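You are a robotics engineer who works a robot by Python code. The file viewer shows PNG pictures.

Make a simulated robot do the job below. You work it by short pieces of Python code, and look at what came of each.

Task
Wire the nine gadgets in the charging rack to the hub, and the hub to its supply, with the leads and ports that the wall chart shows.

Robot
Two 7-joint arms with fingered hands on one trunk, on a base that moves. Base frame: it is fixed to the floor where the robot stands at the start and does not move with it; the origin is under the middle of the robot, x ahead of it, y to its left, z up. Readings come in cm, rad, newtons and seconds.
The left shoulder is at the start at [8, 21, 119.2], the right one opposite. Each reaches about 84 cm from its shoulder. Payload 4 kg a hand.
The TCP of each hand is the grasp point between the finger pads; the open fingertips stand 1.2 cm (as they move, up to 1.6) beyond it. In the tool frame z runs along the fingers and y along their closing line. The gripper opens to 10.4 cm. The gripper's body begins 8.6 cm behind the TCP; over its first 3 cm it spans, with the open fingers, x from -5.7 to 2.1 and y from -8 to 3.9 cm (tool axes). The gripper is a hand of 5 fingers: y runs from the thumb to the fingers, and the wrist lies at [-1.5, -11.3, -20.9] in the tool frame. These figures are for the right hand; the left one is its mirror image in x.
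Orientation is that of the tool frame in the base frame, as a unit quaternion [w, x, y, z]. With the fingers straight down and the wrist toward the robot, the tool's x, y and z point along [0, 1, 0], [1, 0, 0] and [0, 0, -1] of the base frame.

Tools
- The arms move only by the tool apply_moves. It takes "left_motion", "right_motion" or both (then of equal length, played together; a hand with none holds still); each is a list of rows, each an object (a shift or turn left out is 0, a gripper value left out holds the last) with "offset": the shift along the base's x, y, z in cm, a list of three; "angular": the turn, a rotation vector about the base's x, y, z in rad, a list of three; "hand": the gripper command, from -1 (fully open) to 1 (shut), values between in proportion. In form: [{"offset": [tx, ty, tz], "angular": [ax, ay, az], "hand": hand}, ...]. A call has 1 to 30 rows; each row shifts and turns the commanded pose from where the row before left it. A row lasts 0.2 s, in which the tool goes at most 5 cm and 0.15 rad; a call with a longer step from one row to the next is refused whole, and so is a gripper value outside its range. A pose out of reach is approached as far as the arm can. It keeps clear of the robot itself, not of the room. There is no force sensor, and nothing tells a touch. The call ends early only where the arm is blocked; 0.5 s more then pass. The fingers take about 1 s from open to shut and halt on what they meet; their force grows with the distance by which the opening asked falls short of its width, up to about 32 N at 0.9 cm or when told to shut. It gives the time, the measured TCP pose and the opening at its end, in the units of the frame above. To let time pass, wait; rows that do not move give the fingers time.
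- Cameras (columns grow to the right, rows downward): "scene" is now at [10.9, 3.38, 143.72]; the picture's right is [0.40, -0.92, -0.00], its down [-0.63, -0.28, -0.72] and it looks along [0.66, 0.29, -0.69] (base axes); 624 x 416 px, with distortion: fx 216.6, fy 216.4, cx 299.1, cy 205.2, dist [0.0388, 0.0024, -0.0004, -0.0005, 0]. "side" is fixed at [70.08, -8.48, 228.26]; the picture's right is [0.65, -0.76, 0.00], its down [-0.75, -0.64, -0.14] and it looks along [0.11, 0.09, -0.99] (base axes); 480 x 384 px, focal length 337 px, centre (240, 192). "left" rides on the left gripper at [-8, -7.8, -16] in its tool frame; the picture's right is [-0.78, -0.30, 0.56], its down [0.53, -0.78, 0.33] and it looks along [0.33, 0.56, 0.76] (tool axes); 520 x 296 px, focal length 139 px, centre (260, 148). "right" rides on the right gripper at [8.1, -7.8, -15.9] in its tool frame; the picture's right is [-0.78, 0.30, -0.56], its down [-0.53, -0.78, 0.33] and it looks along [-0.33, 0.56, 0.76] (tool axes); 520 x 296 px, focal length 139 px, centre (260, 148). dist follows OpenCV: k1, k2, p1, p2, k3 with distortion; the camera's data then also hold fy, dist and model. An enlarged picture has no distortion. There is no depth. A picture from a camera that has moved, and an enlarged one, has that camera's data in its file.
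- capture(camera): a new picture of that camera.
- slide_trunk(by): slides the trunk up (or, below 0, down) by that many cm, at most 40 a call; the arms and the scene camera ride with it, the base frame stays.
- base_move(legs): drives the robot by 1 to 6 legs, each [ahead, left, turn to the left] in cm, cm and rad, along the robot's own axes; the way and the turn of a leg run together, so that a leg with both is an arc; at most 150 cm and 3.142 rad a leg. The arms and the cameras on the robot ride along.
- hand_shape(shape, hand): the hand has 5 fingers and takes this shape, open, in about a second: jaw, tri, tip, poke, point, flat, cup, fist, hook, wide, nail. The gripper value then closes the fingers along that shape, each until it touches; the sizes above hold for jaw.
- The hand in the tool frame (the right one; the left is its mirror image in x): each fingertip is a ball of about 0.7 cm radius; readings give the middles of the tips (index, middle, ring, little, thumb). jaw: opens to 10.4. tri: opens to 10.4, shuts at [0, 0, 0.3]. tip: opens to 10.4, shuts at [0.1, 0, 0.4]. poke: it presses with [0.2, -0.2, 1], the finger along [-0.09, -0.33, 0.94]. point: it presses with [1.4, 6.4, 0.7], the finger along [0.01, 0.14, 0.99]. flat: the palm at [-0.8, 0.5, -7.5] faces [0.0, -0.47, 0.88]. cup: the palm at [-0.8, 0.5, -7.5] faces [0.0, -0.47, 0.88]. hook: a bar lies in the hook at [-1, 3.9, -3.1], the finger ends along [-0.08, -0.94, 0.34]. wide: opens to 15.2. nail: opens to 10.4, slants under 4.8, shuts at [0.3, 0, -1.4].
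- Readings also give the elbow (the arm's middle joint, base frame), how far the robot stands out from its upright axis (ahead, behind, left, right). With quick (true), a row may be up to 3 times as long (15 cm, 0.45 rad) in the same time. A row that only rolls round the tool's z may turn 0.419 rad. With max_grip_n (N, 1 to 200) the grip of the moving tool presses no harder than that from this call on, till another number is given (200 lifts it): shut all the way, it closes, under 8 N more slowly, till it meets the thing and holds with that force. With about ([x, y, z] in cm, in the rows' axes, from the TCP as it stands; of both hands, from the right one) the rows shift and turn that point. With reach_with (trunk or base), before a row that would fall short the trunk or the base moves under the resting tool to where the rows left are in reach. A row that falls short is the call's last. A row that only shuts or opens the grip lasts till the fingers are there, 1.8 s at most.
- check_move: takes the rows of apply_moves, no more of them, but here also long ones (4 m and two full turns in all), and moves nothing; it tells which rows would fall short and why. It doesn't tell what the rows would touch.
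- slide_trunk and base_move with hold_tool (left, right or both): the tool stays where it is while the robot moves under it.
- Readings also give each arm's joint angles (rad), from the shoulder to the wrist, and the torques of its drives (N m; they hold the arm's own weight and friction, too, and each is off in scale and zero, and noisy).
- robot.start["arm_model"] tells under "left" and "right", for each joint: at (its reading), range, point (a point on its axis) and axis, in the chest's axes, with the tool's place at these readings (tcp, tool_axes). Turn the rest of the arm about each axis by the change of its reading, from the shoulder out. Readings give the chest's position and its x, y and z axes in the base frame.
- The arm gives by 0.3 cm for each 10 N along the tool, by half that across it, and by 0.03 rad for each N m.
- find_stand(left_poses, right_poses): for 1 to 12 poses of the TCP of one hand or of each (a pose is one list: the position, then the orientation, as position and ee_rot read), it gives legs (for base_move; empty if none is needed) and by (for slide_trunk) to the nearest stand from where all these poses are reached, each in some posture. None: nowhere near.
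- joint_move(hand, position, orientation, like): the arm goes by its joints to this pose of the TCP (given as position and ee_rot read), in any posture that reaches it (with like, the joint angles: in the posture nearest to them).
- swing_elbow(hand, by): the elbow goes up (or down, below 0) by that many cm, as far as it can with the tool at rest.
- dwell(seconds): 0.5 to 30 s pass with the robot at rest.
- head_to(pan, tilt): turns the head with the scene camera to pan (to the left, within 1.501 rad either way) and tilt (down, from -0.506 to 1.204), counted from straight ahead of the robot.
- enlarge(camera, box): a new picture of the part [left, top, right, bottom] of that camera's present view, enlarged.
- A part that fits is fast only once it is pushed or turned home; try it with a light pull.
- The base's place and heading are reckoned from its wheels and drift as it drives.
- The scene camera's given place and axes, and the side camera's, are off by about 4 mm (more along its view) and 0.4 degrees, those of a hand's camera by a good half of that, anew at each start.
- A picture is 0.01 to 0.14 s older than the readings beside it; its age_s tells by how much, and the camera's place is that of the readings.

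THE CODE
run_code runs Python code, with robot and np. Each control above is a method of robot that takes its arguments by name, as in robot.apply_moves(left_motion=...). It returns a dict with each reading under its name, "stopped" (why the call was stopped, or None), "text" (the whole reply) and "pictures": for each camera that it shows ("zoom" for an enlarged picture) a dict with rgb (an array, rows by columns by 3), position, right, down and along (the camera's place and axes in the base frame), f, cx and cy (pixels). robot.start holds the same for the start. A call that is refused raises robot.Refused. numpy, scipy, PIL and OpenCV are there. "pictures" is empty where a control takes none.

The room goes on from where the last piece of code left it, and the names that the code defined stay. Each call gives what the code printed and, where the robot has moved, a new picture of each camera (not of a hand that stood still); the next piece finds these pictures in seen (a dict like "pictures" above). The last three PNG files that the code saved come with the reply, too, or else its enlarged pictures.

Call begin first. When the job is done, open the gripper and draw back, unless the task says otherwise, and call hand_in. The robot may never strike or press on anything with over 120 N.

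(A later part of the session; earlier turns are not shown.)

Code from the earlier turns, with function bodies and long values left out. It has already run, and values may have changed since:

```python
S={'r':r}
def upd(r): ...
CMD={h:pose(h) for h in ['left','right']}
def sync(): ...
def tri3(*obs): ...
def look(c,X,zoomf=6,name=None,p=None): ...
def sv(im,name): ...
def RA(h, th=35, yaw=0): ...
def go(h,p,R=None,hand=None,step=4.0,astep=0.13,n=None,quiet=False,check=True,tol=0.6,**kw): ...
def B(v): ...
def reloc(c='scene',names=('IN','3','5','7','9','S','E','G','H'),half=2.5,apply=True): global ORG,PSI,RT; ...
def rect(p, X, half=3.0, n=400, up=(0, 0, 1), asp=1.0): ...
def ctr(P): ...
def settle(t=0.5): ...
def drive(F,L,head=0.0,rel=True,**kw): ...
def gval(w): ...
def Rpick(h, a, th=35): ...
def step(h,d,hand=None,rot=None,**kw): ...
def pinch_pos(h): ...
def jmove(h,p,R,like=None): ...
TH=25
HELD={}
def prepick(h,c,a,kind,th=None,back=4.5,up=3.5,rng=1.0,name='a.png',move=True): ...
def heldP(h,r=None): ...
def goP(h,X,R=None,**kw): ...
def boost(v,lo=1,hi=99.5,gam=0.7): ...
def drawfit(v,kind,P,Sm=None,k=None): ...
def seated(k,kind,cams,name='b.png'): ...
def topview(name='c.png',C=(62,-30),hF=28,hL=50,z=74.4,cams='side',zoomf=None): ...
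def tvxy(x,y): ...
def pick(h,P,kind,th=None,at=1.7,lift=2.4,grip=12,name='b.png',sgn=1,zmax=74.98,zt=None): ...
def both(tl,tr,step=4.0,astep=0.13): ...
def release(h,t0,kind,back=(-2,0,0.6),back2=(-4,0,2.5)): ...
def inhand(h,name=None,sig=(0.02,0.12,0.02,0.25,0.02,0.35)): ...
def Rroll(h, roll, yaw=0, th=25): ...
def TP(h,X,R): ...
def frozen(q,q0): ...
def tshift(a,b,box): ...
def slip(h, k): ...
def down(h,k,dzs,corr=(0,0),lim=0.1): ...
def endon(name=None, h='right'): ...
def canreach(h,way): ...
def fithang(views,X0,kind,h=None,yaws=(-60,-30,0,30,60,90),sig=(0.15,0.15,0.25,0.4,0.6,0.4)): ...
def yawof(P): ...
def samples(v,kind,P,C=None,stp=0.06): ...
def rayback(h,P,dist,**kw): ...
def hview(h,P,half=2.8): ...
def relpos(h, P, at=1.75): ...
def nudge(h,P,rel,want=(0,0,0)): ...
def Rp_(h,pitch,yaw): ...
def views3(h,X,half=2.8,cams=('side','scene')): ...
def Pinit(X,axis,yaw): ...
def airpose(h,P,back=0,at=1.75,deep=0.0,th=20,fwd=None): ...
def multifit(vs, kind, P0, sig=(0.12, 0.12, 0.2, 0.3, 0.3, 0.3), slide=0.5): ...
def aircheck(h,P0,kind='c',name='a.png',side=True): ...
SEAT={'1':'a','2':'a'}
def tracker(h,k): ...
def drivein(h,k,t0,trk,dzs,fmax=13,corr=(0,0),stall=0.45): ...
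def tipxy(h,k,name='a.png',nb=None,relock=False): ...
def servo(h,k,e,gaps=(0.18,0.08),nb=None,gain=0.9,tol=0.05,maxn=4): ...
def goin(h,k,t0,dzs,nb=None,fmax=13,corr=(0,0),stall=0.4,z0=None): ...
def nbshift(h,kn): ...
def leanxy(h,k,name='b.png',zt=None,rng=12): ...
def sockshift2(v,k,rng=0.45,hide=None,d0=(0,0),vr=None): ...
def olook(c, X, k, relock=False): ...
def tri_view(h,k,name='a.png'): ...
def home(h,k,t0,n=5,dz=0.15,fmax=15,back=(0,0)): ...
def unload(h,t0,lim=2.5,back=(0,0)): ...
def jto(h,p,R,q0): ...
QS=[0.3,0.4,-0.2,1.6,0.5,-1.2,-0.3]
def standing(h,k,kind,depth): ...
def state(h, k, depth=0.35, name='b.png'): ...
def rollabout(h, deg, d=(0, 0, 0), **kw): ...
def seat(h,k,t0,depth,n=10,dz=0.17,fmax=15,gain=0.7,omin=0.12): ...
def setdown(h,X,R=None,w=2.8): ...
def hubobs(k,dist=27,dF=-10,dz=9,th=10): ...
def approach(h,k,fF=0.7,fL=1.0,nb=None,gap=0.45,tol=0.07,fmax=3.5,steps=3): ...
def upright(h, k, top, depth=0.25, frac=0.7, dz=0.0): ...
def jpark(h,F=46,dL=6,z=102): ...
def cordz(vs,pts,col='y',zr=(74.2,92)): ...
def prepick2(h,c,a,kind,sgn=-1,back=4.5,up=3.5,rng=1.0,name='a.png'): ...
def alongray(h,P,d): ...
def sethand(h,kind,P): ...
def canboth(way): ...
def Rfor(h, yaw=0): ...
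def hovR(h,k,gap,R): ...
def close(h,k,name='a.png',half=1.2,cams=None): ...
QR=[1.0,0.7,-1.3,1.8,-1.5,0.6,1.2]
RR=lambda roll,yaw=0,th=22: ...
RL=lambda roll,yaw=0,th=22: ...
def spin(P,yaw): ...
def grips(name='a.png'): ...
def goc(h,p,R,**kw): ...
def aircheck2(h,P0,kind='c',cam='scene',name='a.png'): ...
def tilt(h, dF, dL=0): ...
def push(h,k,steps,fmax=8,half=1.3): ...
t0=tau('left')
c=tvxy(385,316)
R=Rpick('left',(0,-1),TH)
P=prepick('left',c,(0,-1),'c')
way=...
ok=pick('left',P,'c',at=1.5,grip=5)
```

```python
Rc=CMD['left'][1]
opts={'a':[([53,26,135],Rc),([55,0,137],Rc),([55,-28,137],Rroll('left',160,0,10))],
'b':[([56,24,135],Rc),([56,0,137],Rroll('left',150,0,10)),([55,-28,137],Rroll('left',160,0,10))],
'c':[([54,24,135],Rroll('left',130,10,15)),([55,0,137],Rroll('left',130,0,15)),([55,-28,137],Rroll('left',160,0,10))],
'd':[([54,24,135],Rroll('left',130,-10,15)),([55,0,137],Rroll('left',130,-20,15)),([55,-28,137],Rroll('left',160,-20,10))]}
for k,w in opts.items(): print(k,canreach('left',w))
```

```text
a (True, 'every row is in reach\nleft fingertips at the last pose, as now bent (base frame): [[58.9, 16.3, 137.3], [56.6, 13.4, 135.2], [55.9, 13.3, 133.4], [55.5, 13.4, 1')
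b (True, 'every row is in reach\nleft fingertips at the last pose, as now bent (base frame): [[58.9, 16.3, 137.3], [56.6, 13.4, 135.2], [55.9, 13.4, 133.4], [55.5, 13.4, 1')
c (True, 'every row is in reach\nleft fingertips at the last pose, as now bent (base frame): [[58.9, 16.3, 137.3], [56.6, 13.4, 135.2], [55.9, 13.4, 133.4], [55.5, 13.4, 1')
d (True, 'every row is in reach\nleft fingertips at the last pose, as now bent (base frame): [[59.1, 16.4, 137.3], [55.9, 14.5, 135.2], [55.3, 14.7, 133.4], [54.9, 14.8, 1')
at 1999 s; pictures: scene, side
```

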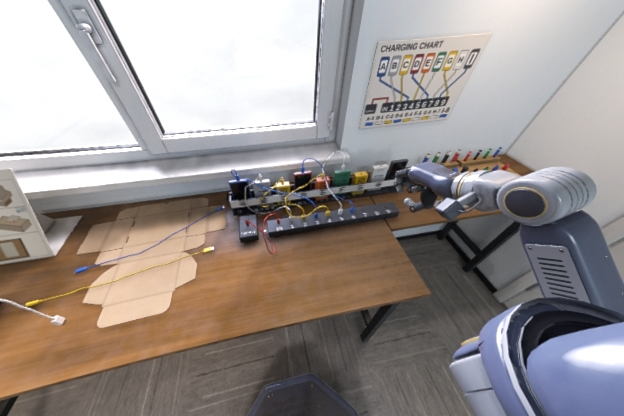

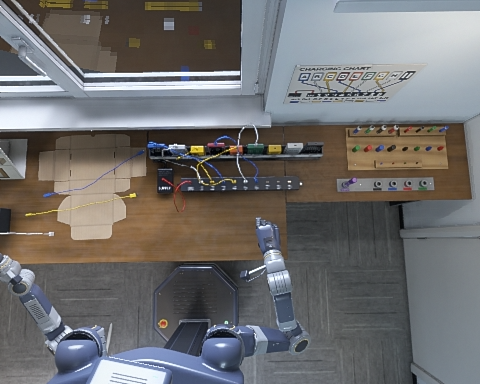

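```python
for w in opts['a']: goP('left',*w,quiet=True,step=2.2,astep=0.07); print(S['r']['left_opening'],S['r']['left_joint angles'])
step('right',[0,0,0],hand=gval(2.9))
try: jmove('right',np.array([52,-46,93.]),RA('right',21,15),like=QR)
except robot.Refused as ex: print(ex)
upd(robot.dwell(seconds=10)); print(S['r']['left_opening'])
X=np.array([55,-28,88.]); vs=[boost(rect(look(c,X,z),X,7,420)) for c,z in (('right',2.5),('scene',5),('side',6))]; S['vs']=vs
sv(np.hstack([v['rgb'] for v in vs]),'a.png')
```

```text
0.54 [1.7, 1.189, -1.136, 1.925, 2.618, 0.562, -0.562]
0.54 [0.935, 1.412, -1.241, 2.217, 2.576, 1.599, -0.935]
0.55 [-0.51, 1.164, -0.684, 1.59, 1.831, 1.733, -1.178]
right p [ 52.004 -45.988  93.02 ] err [0.004 0.012 0.02 ] rot err deg [ 0.069 -0.002 -0.111] open 2.91 q [ 1.693  1.175 -2.021  1.913 -0.684  0.543  0.216]
0.55
at 2023 s; pictures: scene, right, left, side, a.png
```

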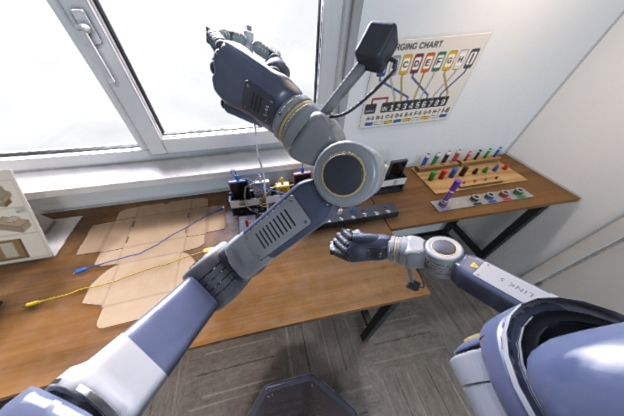

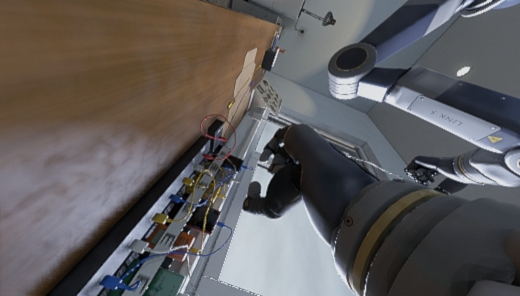

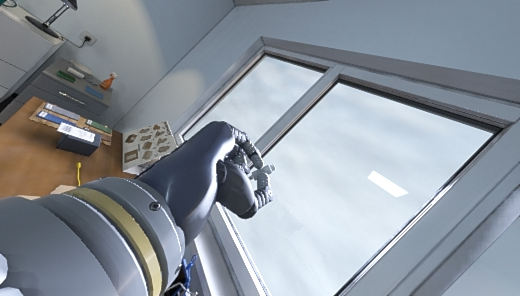

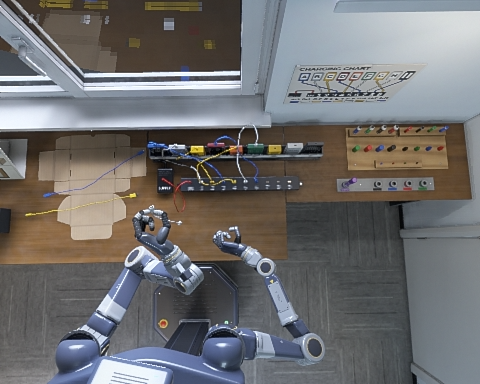

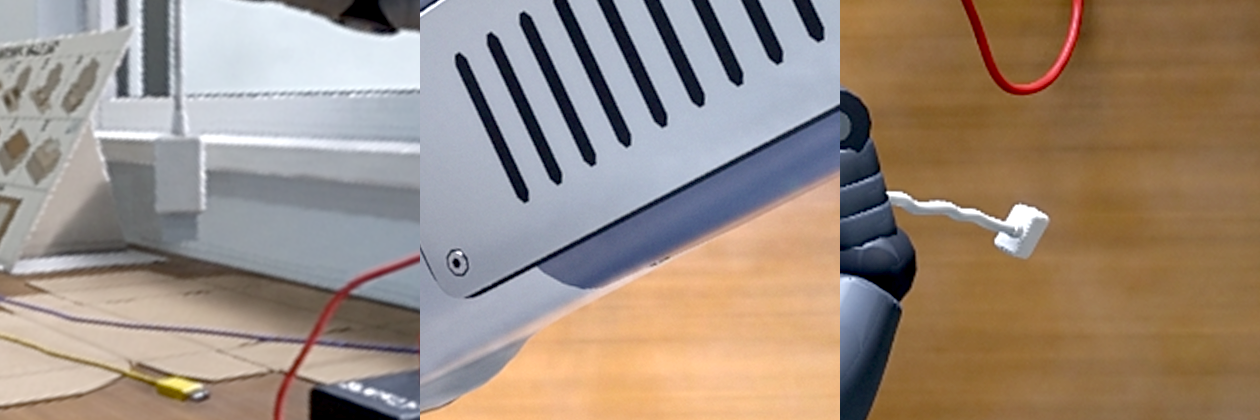

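```python
X,e=tri3((vs[0],(179,210)),(vs[2],(188,232))); print(X,e)
v3=views3('right',X+[0,0,1.2],cams=('side',))
P,Sm=multifit(v3,'a',Pinit(X,[0,0,-1],57),sig=(0.05,0.05,0.2,0.3,0.3,0.3))
FW=[0.57,0.82,0]
go('right',*rayback('right',P,5,th=22,fwd=FW),astep=0.1)
upd(robot.dwell(seconds=4))
v3=views3('right',ctr(P),cams=('side',))
P,Sm=multifit(v3,'a',P,sig=(0.05,0.05,0.2,0.4,0.4,0.3))
sv(np.hstack([drawfit(v,'a',P,s) for v,s in zip(v3,Sm)]),'a.png')
```

```text
[ 54.254 -27.265  87.961] [0.003, 0.003]
at [ 54.24 -27.32  87.92] axis [-0.02 -0.02 -1.  ] yaw 60.9 [(204, 0.92), (112, 0.99)]
right p [ 54.541 -30.802  88.87 ] err [ 0.032  0.198 -0.02 ] rot err deg [0.012 0.209 0.114] open 2.91 q [ 0.871  1.136 -1.785  1.297 -0.602  1.157  0.058]
at [ 54.2  -27.31  87.96] axis [-0.   -0.03 -1.  ] yaw 61.2 [(178, 1.0), (112, 0.99)]
at 2029 s; pictures: scene, right, side, a.png
```

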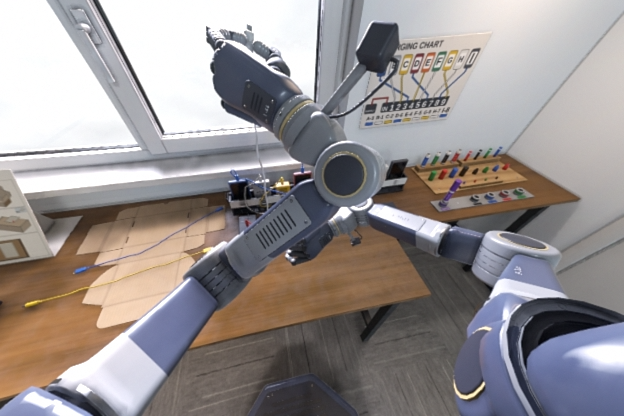

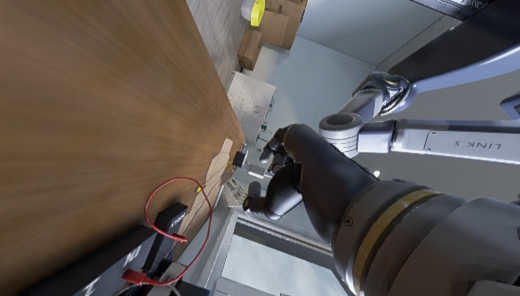

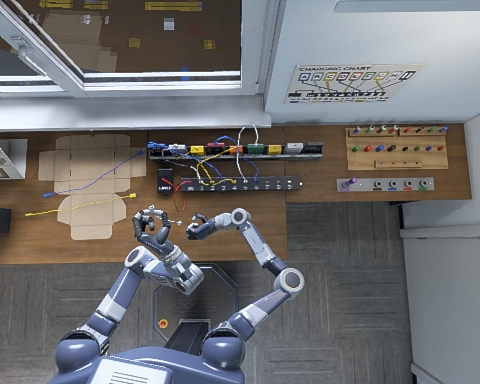

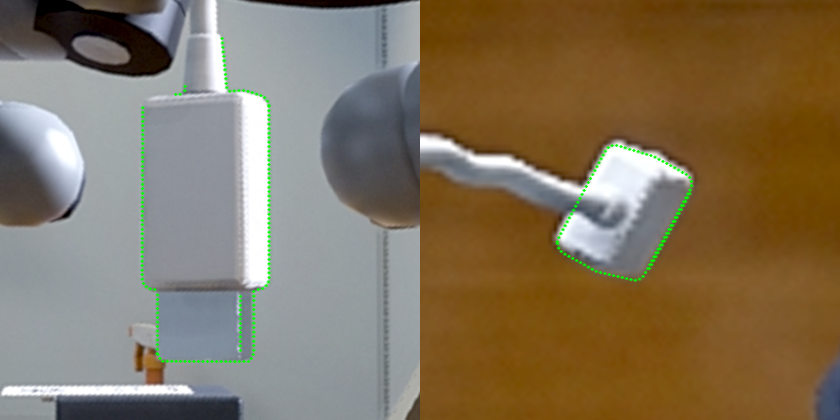

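```python
goc('right',*rayback('right',P,2.0,th=23,fwd=FW,at=1.7),step=1.2)
goc('right',*airpose('right',P,th=23,fwd=FW,back=0.0,at=1.7),step=0.8); upd(robot.dwell(seconds=3))
P2,rel=aircheck2('right',P,'a',cam='side'); print(P2[1][:,2],yawof(P2),relpos('right',P),S['r']['left_opening'])
```

```text
right p [ 54.491 -28.214  89.18 ] err [-0.14  -0.036  0.028] rot err deg [ 0.261  0.085 -0.179] open 2.91 q [ 0.808  1.145 -1.78   1.323 -0.616  1.08   0.105]
right p [ 54.739 -25.966  89.23 ] err [-0.16   0.008 -0.018] rot err deg [ 0.267  0.051 -0.304] open 2.91 q [ 0.752  1.138 -1.77   1.319 -0.62   1.035  0.126]
own fit [(219, 1.0)] rel [-0.06  0.07  0.29]
[-0.001 -0.004 -1.   ] 64.12845032474353 [-0.065 -0.115  0.068] 0.55
at 2034 s; pictures: scene, right, side, a.png
```

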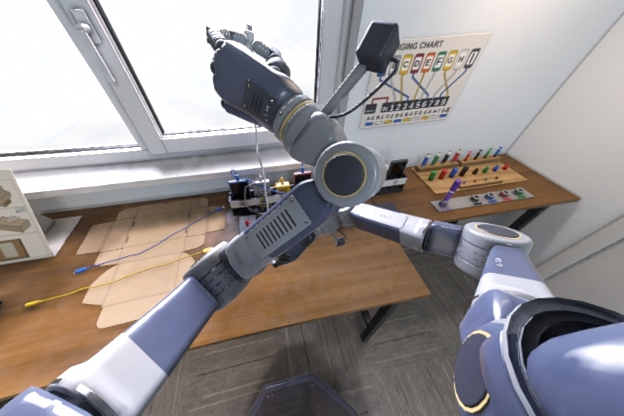

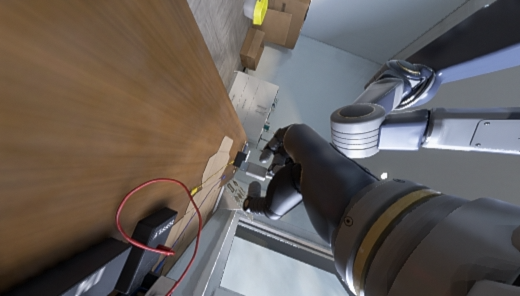

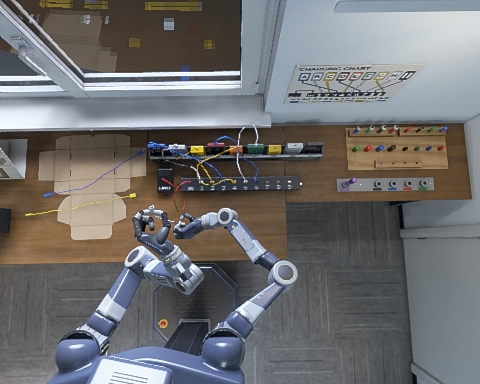

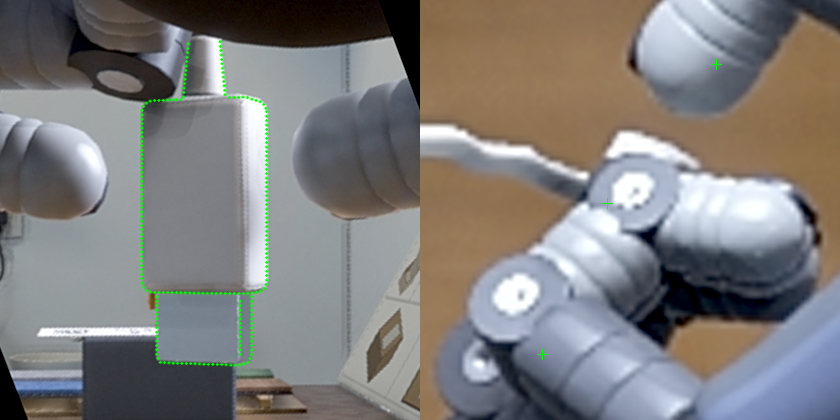

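```python
step('right',[0,0,0],hand=1.0,max_grip_n=3); settle(); print(S['r']['right_opening'])
step('right',[0,0,0],hand=1.0,max_grip_n=10); settle(); print(S['r']['right_opening'])
P3=(pinch_pos('right')+P2[1][:,2]*1.7,P2[1])
P2,rel=aircheck2('right',P3,'a',cam='side'); print(P2[1][:,2],yawof(P2)); sethand('right','a',P2); print(HELD['right']['P'][1].round(2))
Rl0=CMD['left'][1]
for yw in (0,20):
  w=[(([54,-16,132],RL(160,-10,10)),([58,-38,102],RR(0,20))),
     (([56,-12,122],RL(150,-20,10)),([54,-38,120],RR(25,0,19))),
     (([62,-16,108],RL(130,-30,10)),([54,-34,129],RR(150,yw,10))),
     (([62,-21,100],RL(110,-30,10)),([56,-29,137],RR(160,yw,5)))]
  print(yw,canboth(w))
```

```text
1.04
1.01
own fit [(219, 0.89)] rel [-0.2   0.32  0.24]
[ 0.04  -0.008 -0.999] 62.806580178372876
[[ 0.04 -0.42  0.91]
 [ 1.    0.03 -0.03]
 [-0.01  0.91  0.42]]
0 (True, 'every row is in reach\nleft fingertips at the last pose, as now bent (base frame): [[59.6, 25.8, 100.7], [55.6, 26.2, 98.9], [54.8, 27.7, 98.1], [54.2, 28.6, 97.6], [59.5, 25.1, 98.6]]\nright fingertips')
20 (True, 'every row is in reach\nleft fingertips at the last pose, as now bent (base frame): [[59.6, 25.8, 100.7], [55.6, 26.2, 98.9], [54.8, 27.7, 98.1], [54.2, 28.6, 97.6], [59.5, 25.1, 98.6]]\nright fingertips')
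at 2037 s; pictures: scene, right, side, a.png
```

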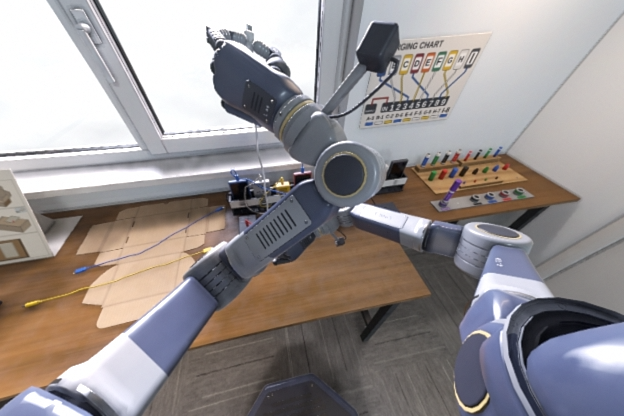

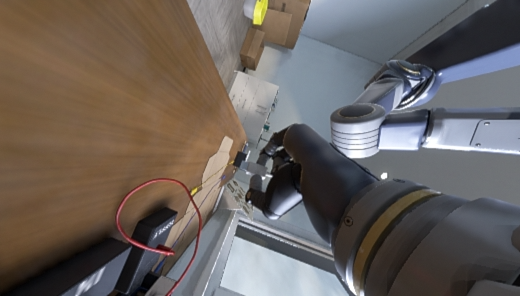

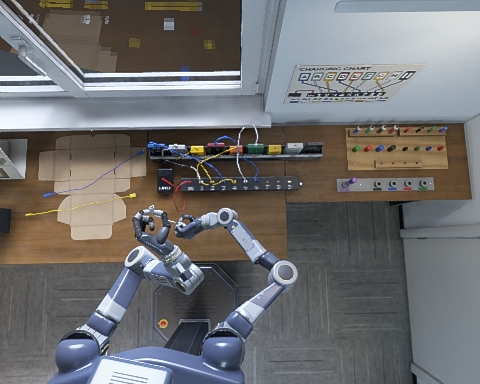

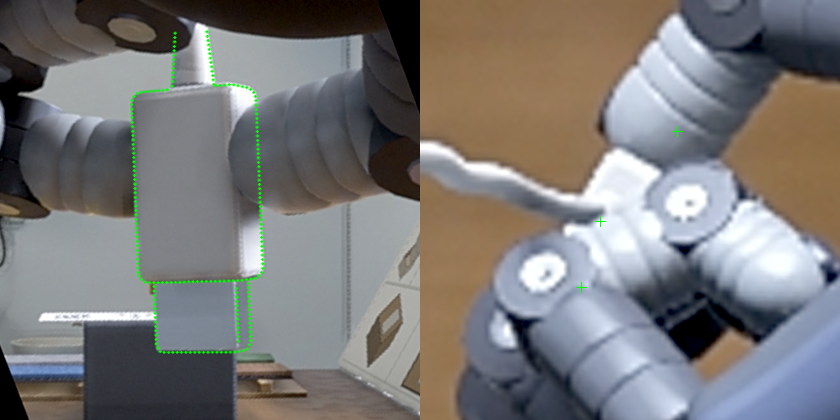

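```python
w=[(([58,-16,131],RL(160,-10,10)),([56,-38,102],RR(0,20))),
   (([65,-15,114],RL(150,-20,10)),([53,-38,119],RR(25,0,19))),
   (([64,-17,106],RL(130,-30,10)),([53,-34,129],RR(150,0,10))),
   (([61,-21,100],RL(110,-30,10)),([56,-29,137],RR(160,0,5)))]
ok=canboth(w); print(ok[0])
if ok[0]:
    for (Xl,Rl),(Xr,Rr) in w: both(TP('left',Xl,Rl),TP('right',Xr,Rr))
    X=np.array([59,-24,102.]); sv(np.hstack([boost(rect(look(c,X,z),X,10,420))['rgb'] for c,z in (('left',1.5),('scene',3),('side',6))]),'a.png')
```

```text
True
left p [ 59.502 -15.839 130.86 ] err [ 0.06   0.428 -0.173] rot err deg [0.125 0.498 0.221] open 0.55 q [-0.093  0.785 -0.641  2.04   2.084  1.388 -1.159]
right p [ 57.53  -37.525 101.6  ] err [ 0.189 -0.013 -0.061] rot err deg [ 0.076 -0.062 -0.074] open 0.98 q [ 1.257  1.443 -1.815  1.946 -0.635  0.325  0.586]
left p [ 66.339 -15.167 113.87 ] err [-0.032  0.351 -0.16 ] rot err deg [ 0.255 -0.011  0.154] open 0.55 q [ 0.314  0.295 -0.78   1.782  1.609  0.648 -0.469]
right p [ 54.42  -37.906 118.99 ] err [-0.022 -0.018  0.229] rot err deg [0.178 0.288 0.216] open 0.98 q [ 1.414  1.73  -1.506  2.309 -0.257 -0.19   0.963]
left p [ 65.227 -17.366 105.92 ] err [-0.029  0.391 -0.103] rot err deg [-0.17   0.023  0.108] open 0.55 q [ 0.824  0.25  -1.208  1.555  0.583  0.55   0.442]
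right p [ 54.489 -33.859 128.82 ] err [ 0.023  0.124 -0.21 ] rot err deg [ 0.13  -0.117  0.168] open 0.98 q [-0.122  0.712 -0.841  2.065 -1.36  -1.513  1.88 ]
left p [ 62.261 -21.542  99.89 ] err [ 0.008  0.22  -0.122] rot err deg [-0.089 -0.245  0.311] open 0.05 q [ 0.946  0.258 -1.433  1.379  0.283  0.817  0.407]
right p [ 57.429 -28.912 136.96 ] err [-0.034  0.119  0.047] rot err deg [0.082 0.215 0.196] open 0.99 q [-0.428  1.161 -0.621  1.723 -1.225 -1.737  1.82 ]
at 2049 s; pictures: scene, right, left, side, a.png
```

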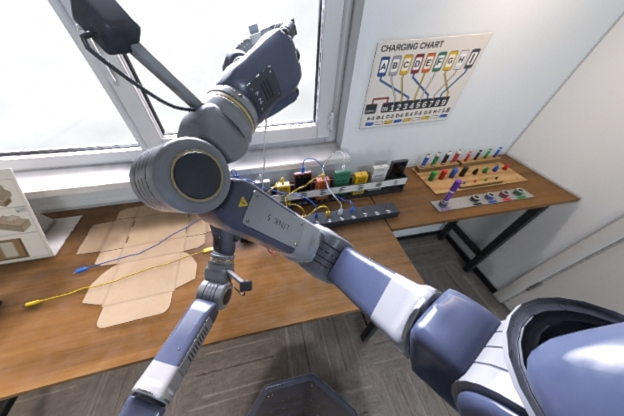

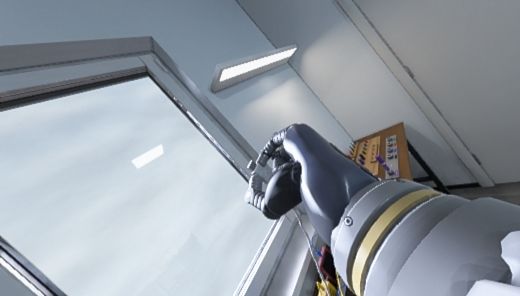

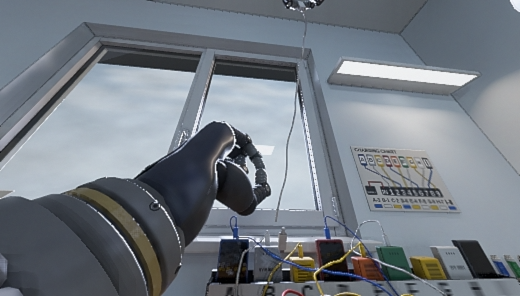

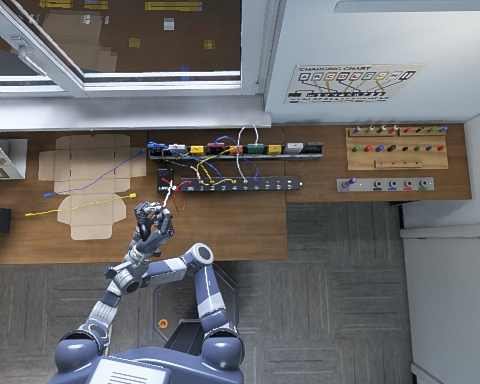

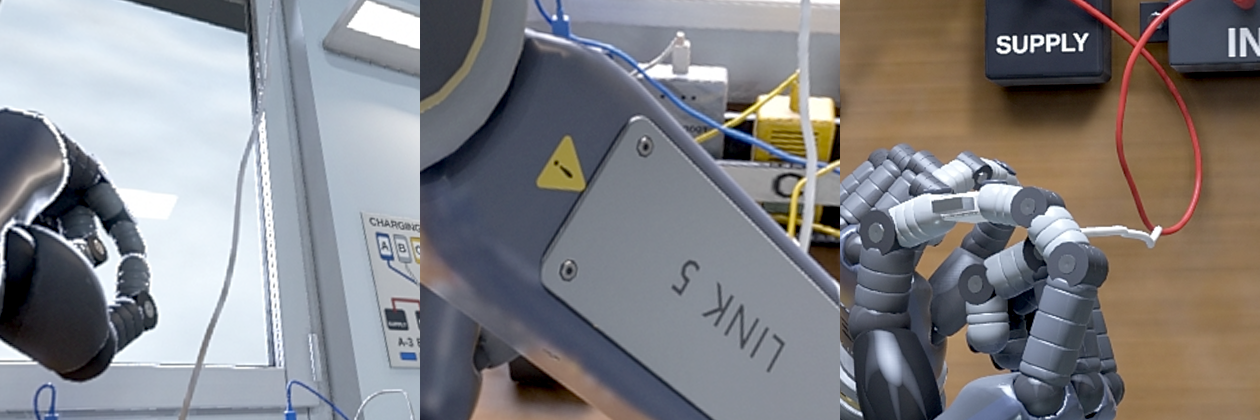

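```python
HELD.pop('left',None)
step('left',[-6,8,0],n=3); step('left',[0,0,0],hand=gval(2.6))
goP('left',[52,-10,92],RL(0,-20),quiet=True)
upd(robot.dwell(seconds=14)); print(S['r']['right_opening'],S['r']['left_joint angles'])
X=np.array([56,-29,89.]); vs=[boost(rect(look(c,X,z),X,7,420)) for c,z in (('left',2.5),('scene',5),('side',6))]; S['vs']=vs
sv(np.hstack([v['rgb'] for v in vs]),'a.png')
```

```text
0.88 [1.461, 1.241, -2.089, 1.869, -0.426, 0.424, 0.014]
at 2072 s; pictures: scene, left, side, a.png
```

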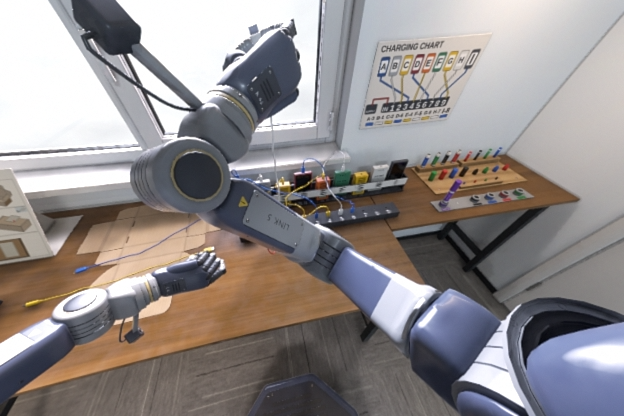

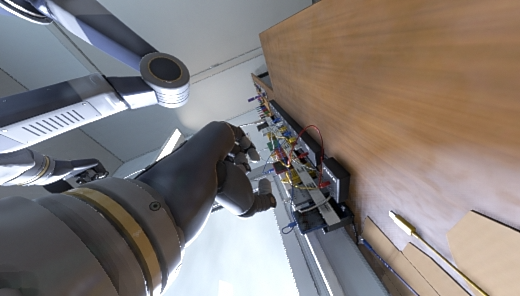

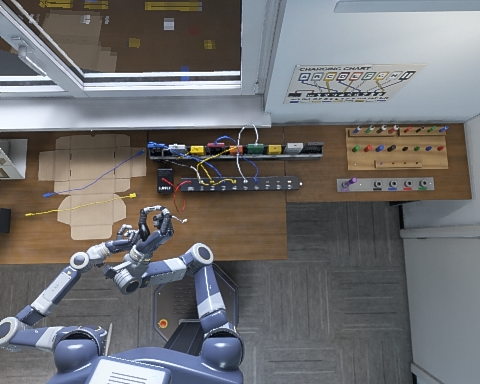

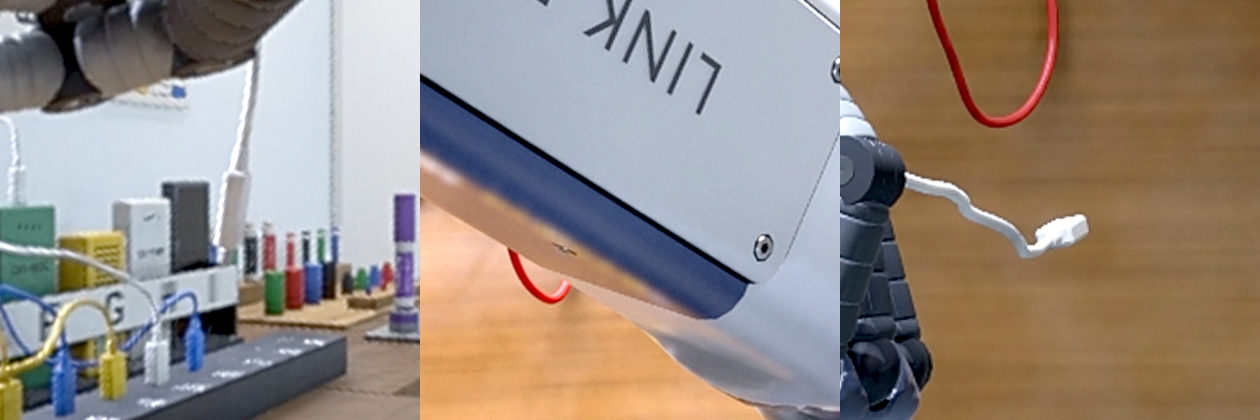

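```python
inhand('right','b.png',sig=(0.15,0.15,0.15,0.3,0.15,0.4)); print(HELD['right']['P'][1][:,2].round(2),relpos('right',heldP('right')))
Xt,e1=tri3((vs[0],(229,245)),(vs[2],(238,226))); Xr,e2=tri3((vs[0],(237,175)),(vs[2],(207,238)))
a=Xt-Xr; print(Xt,Xr,np.linalg.norm(a),e1,e2); a/=np.linalg.norm(a); print(a)
v3=views3('left',(Xt+Xr)/2,cams=('side',))
P,Sm=multifit(v3,'c',Pinit(Xr+a*2.6,a,20),sig=(0.1,0.1,0.3,0.2,0.2,0.2))
sv(np.hstack([drawfit(v,'c',P,s) for v,s in zip(v3,Sm)]),'a.png')
```

```text
inhand [(164, 0.51)] [-0.568  0.124 -0.006]
[ 0.88 -0.09  0.47] [-0.144 -0.186  0.224]
[ 55.57  -29.745  87.776] [ 55.004 -29.091  90.148] 2.5248173416033146 [0.064, 0.064] [0.021, 0.021]
[ 0.224 -0.259 -0.939]
at [ 55.5  -29.5   87.76] axis [ 0.17 -0.06 -0.98] yaw 12.2 [(155, 0.98), (78, 0.95)]
at 2072 s; pictures: b.png, a.png
```

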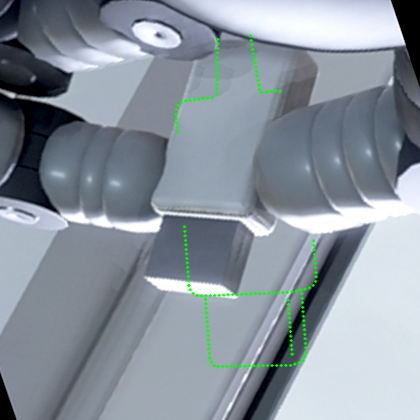

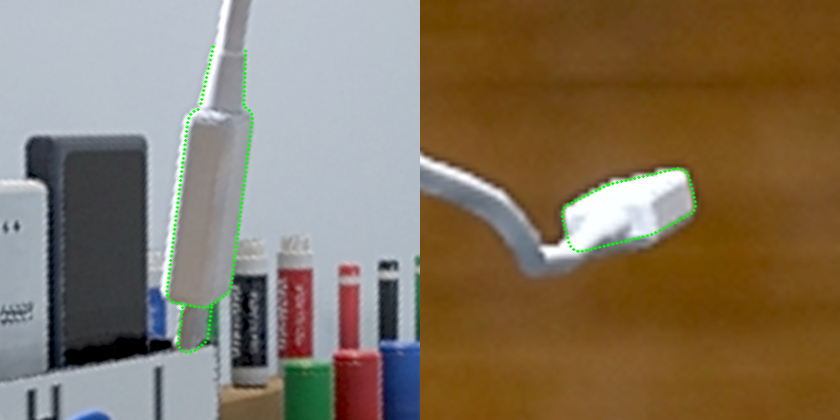

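```python
FW=[1,0.2,0]
go('left',*rayback('left',P,5,th=21,fwd=FW),astep=0.1); upd(robot.dwell(seconds=4))
v3=views3('left',ctr(P),cams=('side',))
P,Sm=multifit(v3,'c',P,sig=(0.1,0.1,0.2,0.4,0.4,0.3))
sv(np.hstack([drawfit(v,'c',P,s) for v,s in zip(v3,Sm)]),'b.png')
goc('left',*rayback('left',P,2.0,th=21,fwd=FW,at=1.85),step=1.2)
goc('left',*airpose('left',P,th=21,fwd=FW,back=0.0,at=1.85),step=0.8); upd(robot.dwell(seconds=3))
P2,rel=aircheck2('left',P,'c',cam='side'); print(P2[1][:,2],yawof(P2),relpos('left',P),S['r']['right_opening'])
```

```text
left p [ 51.936 -28.186  88.15 ] err [-0.009 -0.011  0.176] rot err deg [ 0.191 -0.18   0.009] open 2.52 q [ 1.408  0.297 -2.459  1.805 -1.201 -0.632  0.058]
at [ 55.63 -29.49  87.79] axis [ 0.19 -0.05 -0.98] yaw 14.9 [(168, 1.0), (78, 0.97)]
left p [ 54.734 -28.611  88.81 ] err [ 0.002  0.24  -0.088] rot err deg [ 0.17  -0.05  -0.078] open 2.52 q [ 1.292  0.195 -2.26   1.738 -1.196 -0.595 -0.014]
left p [ 56.668 -29.32   89.56 ] err [-0.006  0.073 -0.091] rot err deg [ 0.106  0.038 -0.19 ] open 2.52 q [ 1.293  0.096 -2.145  1.707 -1.131 -0.49  -0.161]
own fit [(174, 1.0)] rel [ 0.13 -0.3   0.36]
[ 0.184 -0.056 -0.981] 15.364398354224745 [ 0.057 -0.216  0.067] 0.89
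at 2083 s; pictures: scene, left, side, b.png, a.png
```

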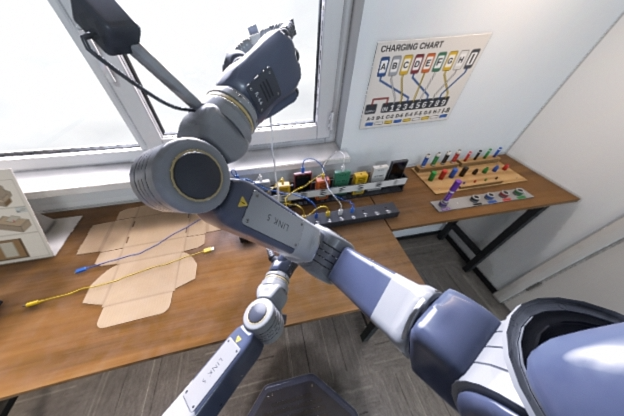

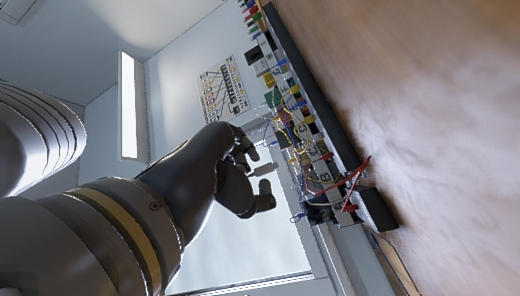

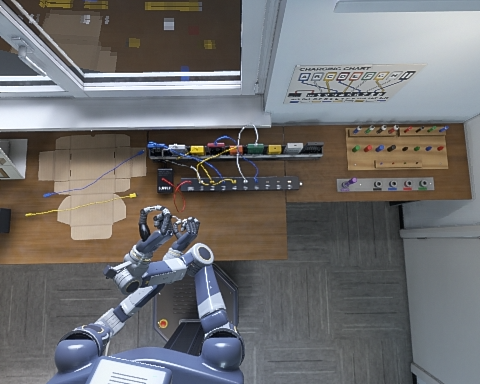

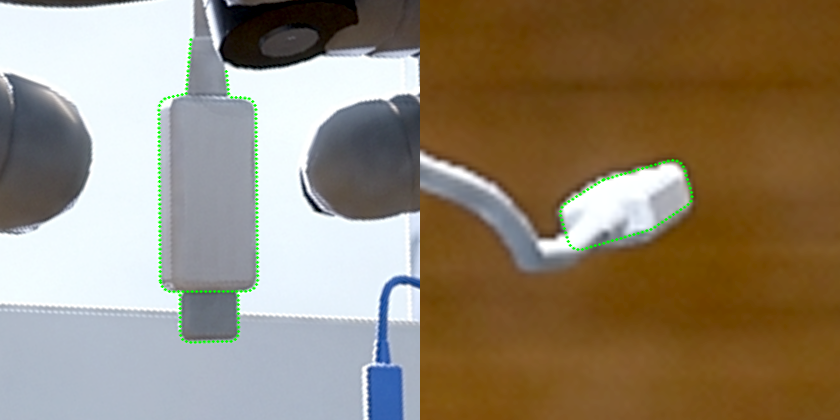

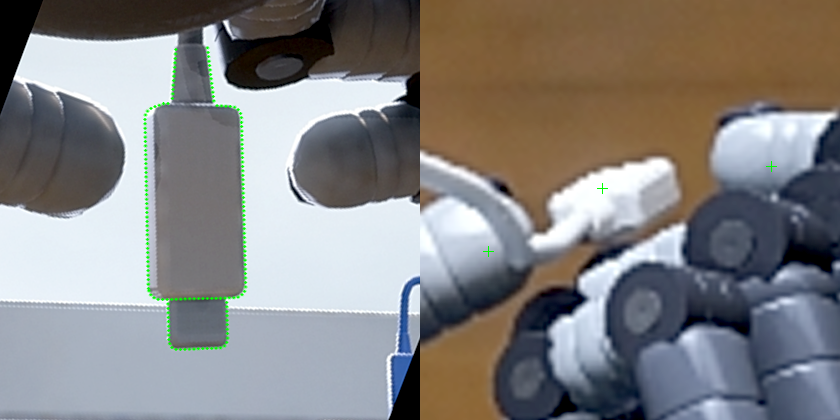

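```python
nudge('left',P2,(0.05,-0.2,0.12)); upd(robot.dwell(seconds=1))
step('left',[0,0,0],hand=1.0,max_grip_n=3); settle(); print(S['r']['left_opening'])
step('left',[0,0,0],hand=1.0,max_grip_n=9); settle(); print(S['r']['left_opening'])
P3=(pinch_pos('left')+P2[1][:,2]*1.8,P2[1])
P2,rel=aircheck2('left',P3,'c',cam='side'); print(P2[1][:,2],yawof(P2)); sethand('left','c',P2); print(HELD['left']['P'][1].round(2))
wS=[(([61,-17,98],RL(0,0)),([54,-33,128],RR(150,0,10))),
   (([62,-14,101],RL(0,0)),([54,-39,116],RR(25,0,19))),
   (([56,-14,111],RL(0,0)),([62,-42,105],RR(0,5))),
   (([54,-17,121],RL(25,0,19)),([63,-40,101],RR(0,5))),
   (([54,-22,129],RL(150,0,10)),([62,-36,97],RR(0,5))),
   (([56,-28,137],RL(160,0,5)),([57,-31,94],RR(0,5)))]
print(canboth(wS))
```

```text
0.75
0.65
own fit [(175, 0.89)] rel [-0.05  0.03  0.46]
[ 0.184 -0.012 -0.983] 16.729668235868388
[[ 0.03  0.36 -0.93]
 [-1.   -0.03 -0.04]
 [-0.04  0.93  0.36]]
(True, 'every row is in reach\nleft fingertips at the last pose, as now bent (base frame): [[59.5, 17.1, 137.3], [56.7, 13.7, 135.3], [56.0, 13.6, 133.7], [55.5, 13.5, 132.5], [60.7, 15.5, 136.4]]\nright finger')
at 2089 s; pictures: scene, left, side, a.png
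```

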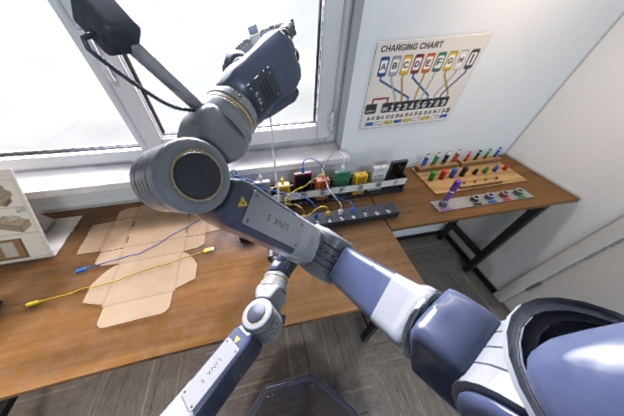

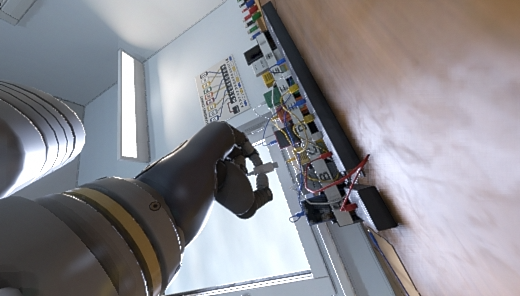

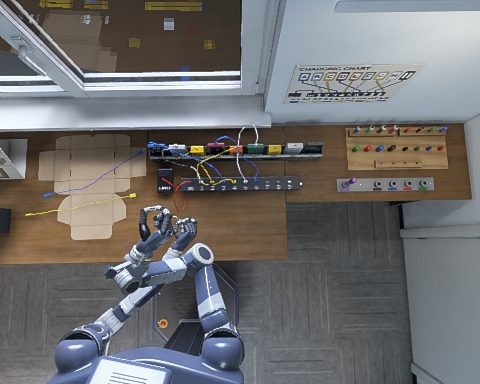

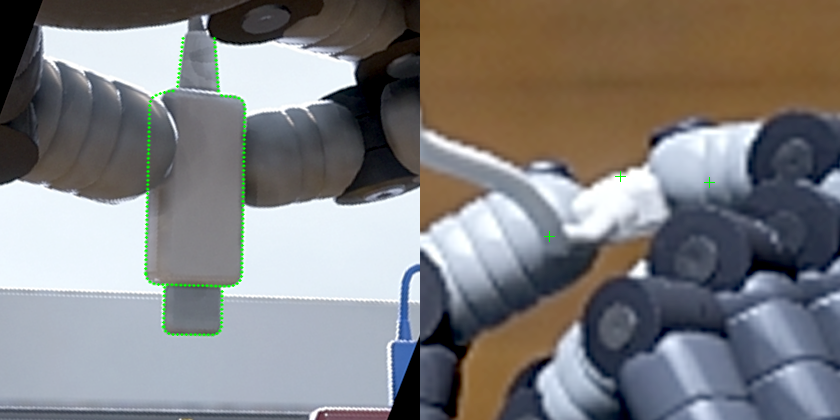

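```python
for (Xl,Rl),(Xr,Rr) in wS: both(TP('left',Xl,Rl),TP('right',Xr,Rr),step=3,astep=0.11)
both(TP('left',[56,-28,137],RL(160,0,5)),TP('right',[57,-30,91.5],RR(0,5)),step=1.5)
step('right',[0,0,0],hand=gval(3.5)); HELD.pop('right',None)
p,R=CMD['right']; go('right',p-R[:,2]*6+[0,-5,-2],R,hand=gval(2.9))
upd(robot.dwell(seconds=12)); inhand('left','b.png',sig=(0.1,0.12,0.1,0.25,0.1,0.35)); print(HELD['left']['P'][1][:,2].round(2),S['r']['left_opening'])
X=np.array([56,-28,88.]); vs=[boost(rect(look(c,X,z),X,7,420)) for c,z in (('right',2.5),('scene',5),('side',6))]; S['vs']=vs
sv(np.hstack([v['rgb'] for v in vs]),'a.png')
```

```text
left p [ 62.428 -16.608  97.46 ] err [ 0.001  0.392 -0.201] rot err deg [ 0.002  0.106 -0.28 ] open 0.64 q [ 1.054  1.112 -1.778  1.934  0.375 -0.38  -0.599]
right p [ 55.363 -32.854 127.96 ] err [-0.103  0.129 -0.07 ] rot err deg [-0.171 -0.126 -0.046] open 0.89 q [-0.119  0.707 -0.86   2.014 -1.377 -1.515  1.934]
left p [ 63.231 -13.921 100.43 ] err [-0.195  0.079 -0.231] rot err deg [ 0.066  0.183 -0.109] open 0.64 q [ 1.091  1.295 -1.768  1.941  0.52  -0.307 -0.572]
right p [ 55.509 -38.735 115.84 ] err [0.066 0.153 0.079] rot err deg [ 0.088  0.019 -0.125] open 0.9 q [ 1.408  1.58  -1.614  2.271 -0.428 -0.157  0.948]
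left p [ 57.391 -13.72  110.56 ] err [-0.036  0.28  -0.101] rot err deg [ 0.213  0.124 -0.137] open 0.6 q [ 1.203  1.613 -1.56   2.215  0.784 -0.436 -0.452]
right p [ 63.351 -41.766 104.64 ] err [-0.071  0.11  -0.021] rot err deg [-0.145 -0.125 -0.068] open 0.9 q [ 1.18   1.639 -1.829  1.895 -0.567  0.07   0.766]
left p [ 55.346 -16.812 120.83 ] err [-0.097  0.299  0.069] rot err deg [-0.133 -0.251 -0.253] open 0.53 q [ 1.162  1.379 -1.255  2.288  0.74  -0.51  -0.218]
right p [ 64.495 -39.721 100.64 ] err [ 0.074  0.154 -0.021] rot err deg [ 0.058 -0.027 -0.109] open 0.87 q [ 1.087  1.532 -1.897  1.836 -0.602 -0.005  0.714]
left p [ 55.28  -22.133 128.81 ] err [-0.186 -0.115 -0.22 ] rot err deg [0.472 0.136 0.46 ] open 0.0 q [-0.552  0.651 -0.433  1.908 -1.578 -1.349  1.894]
right p [ 63.405 -35.688  96.62 ] err [-0.017  0.187 -0.041] rot err deg [ 0.058 -0.027 -0.109] open 0.93 q [ 0.974  1.457 -2.     1.843 -0.651 -0.178  0.703]
left p [ 57.372 -27.754 136.65 ] err [-0.092  0.215 -0.263] rot err deg [ 0.078 -0.179  0.453] open 0.0 q [-0.756  1.098 -0.335  1.536 -1.524 -1.562  1.885]
right p [ 58.536 -30.752  93.8  ] err [0.114 0.124 0.139] rot err deg [ 0.058 -0.027 -0.109] open 0.93 q [ 0.843  1.41  -2.155  1.955 -0.648 -0.478  0.663]
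left p [ 57.526 -27.969 136.77 ] err [ 0.062 -0.001 -0.143] rot err deg [ 0.16  -0.197  0.377] open 0.0 q [-0.754  1.098 -0.335  1.532 -1.522 -1.56   1.885]
right p [ 58.454 -29.75   91.27 ] err [0.033 0.126 0.109] rot err deg [ 0.058 -0.027 -0.109] open 0.93 q [ 0.817  1.316 -2.176  1.892 -0.703 -0.489  0.648]
right p [ 53.029 -35.437  91.29 ] err [ 0.15  -0.077 -0.118] rot err deg [ 0.058 -0.027 -0.109] open 2.88 q [ 1.162  1.3   -2.295  2.066 -0.949 -0.391  0.688]
inhand [(112, 0.26)] [-0.36   0.017 -0.259]
[-0.91 -0.06  0.41] 0.0
at 2123 s; pictures: scene, right, left, side, b.png, a.png
```

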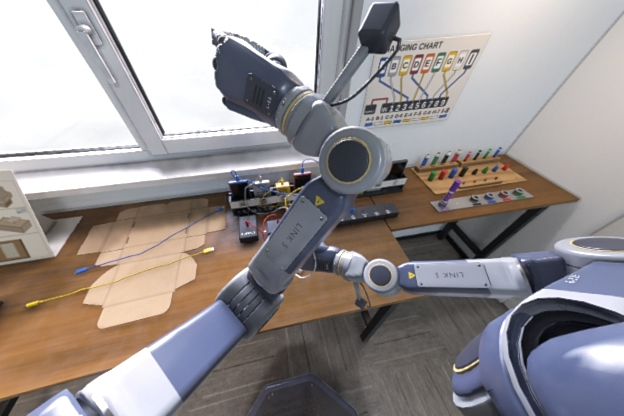

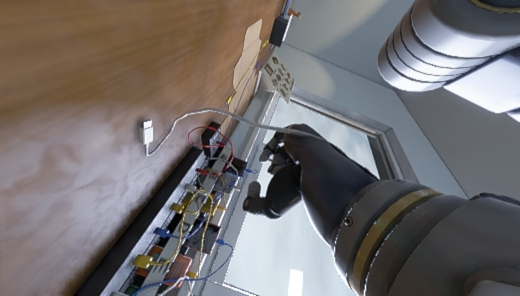

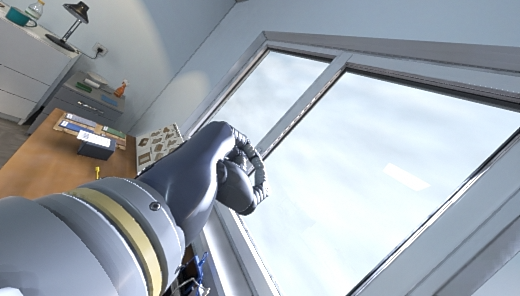

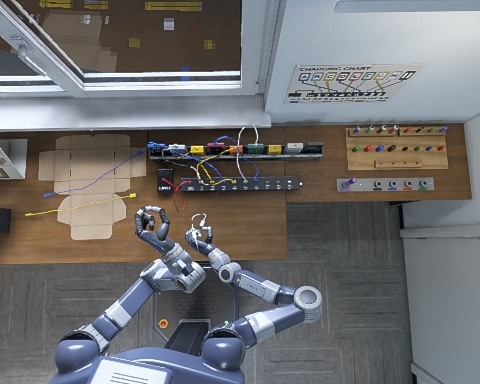

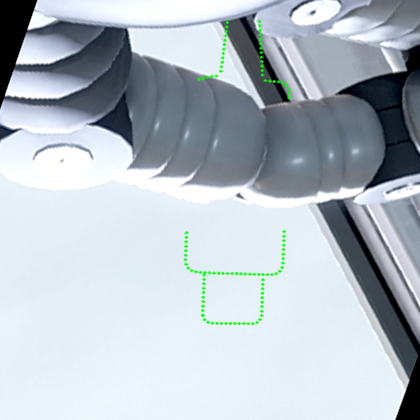

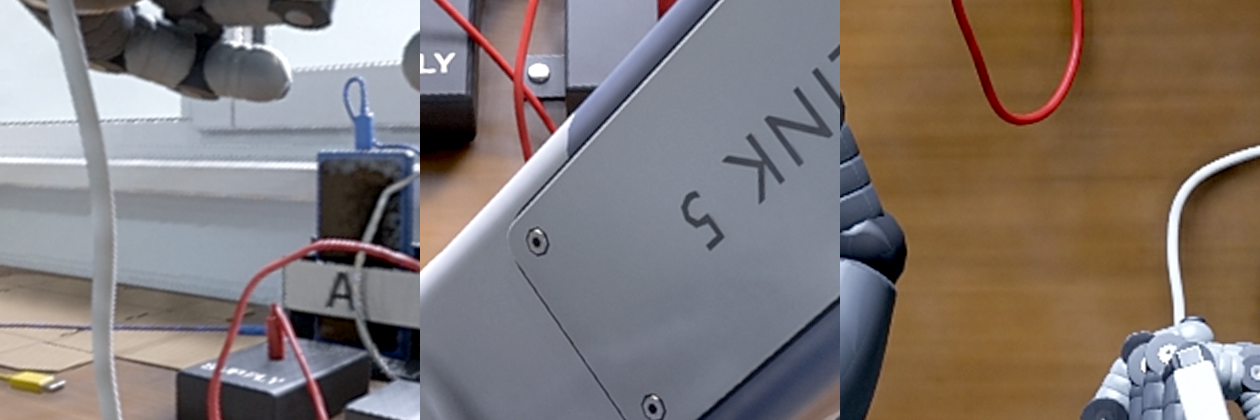

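```python
HELD.clear()
step('left',[0,0,0],hand=gval(2.6))
goP('left',[54,-8,128],RL(140,-10,10),quiet=True)
jto('left',np.array([50,-10,98.]),RL(0,-40,15),QS)
X=np.array([52,-37,85.]); sv(np.hstack([boost(rect(look(c,X,z),X,15,500))['rgb'] for c,z in (('left',1.5),('scene',3),('side',6))]),'a.png')
```

```text
left p [49.982 -9.901 97.92 ] err [-0.018  0.099 -0.08 ] rot err deg [ 0.009 -0.07  -0.069] open 2.62 q [ 1.14   0.305 -0.709  1.798  1.663 -1.789 -2.559]
at 2131 s; pictures: scene, left, side, a.png
```

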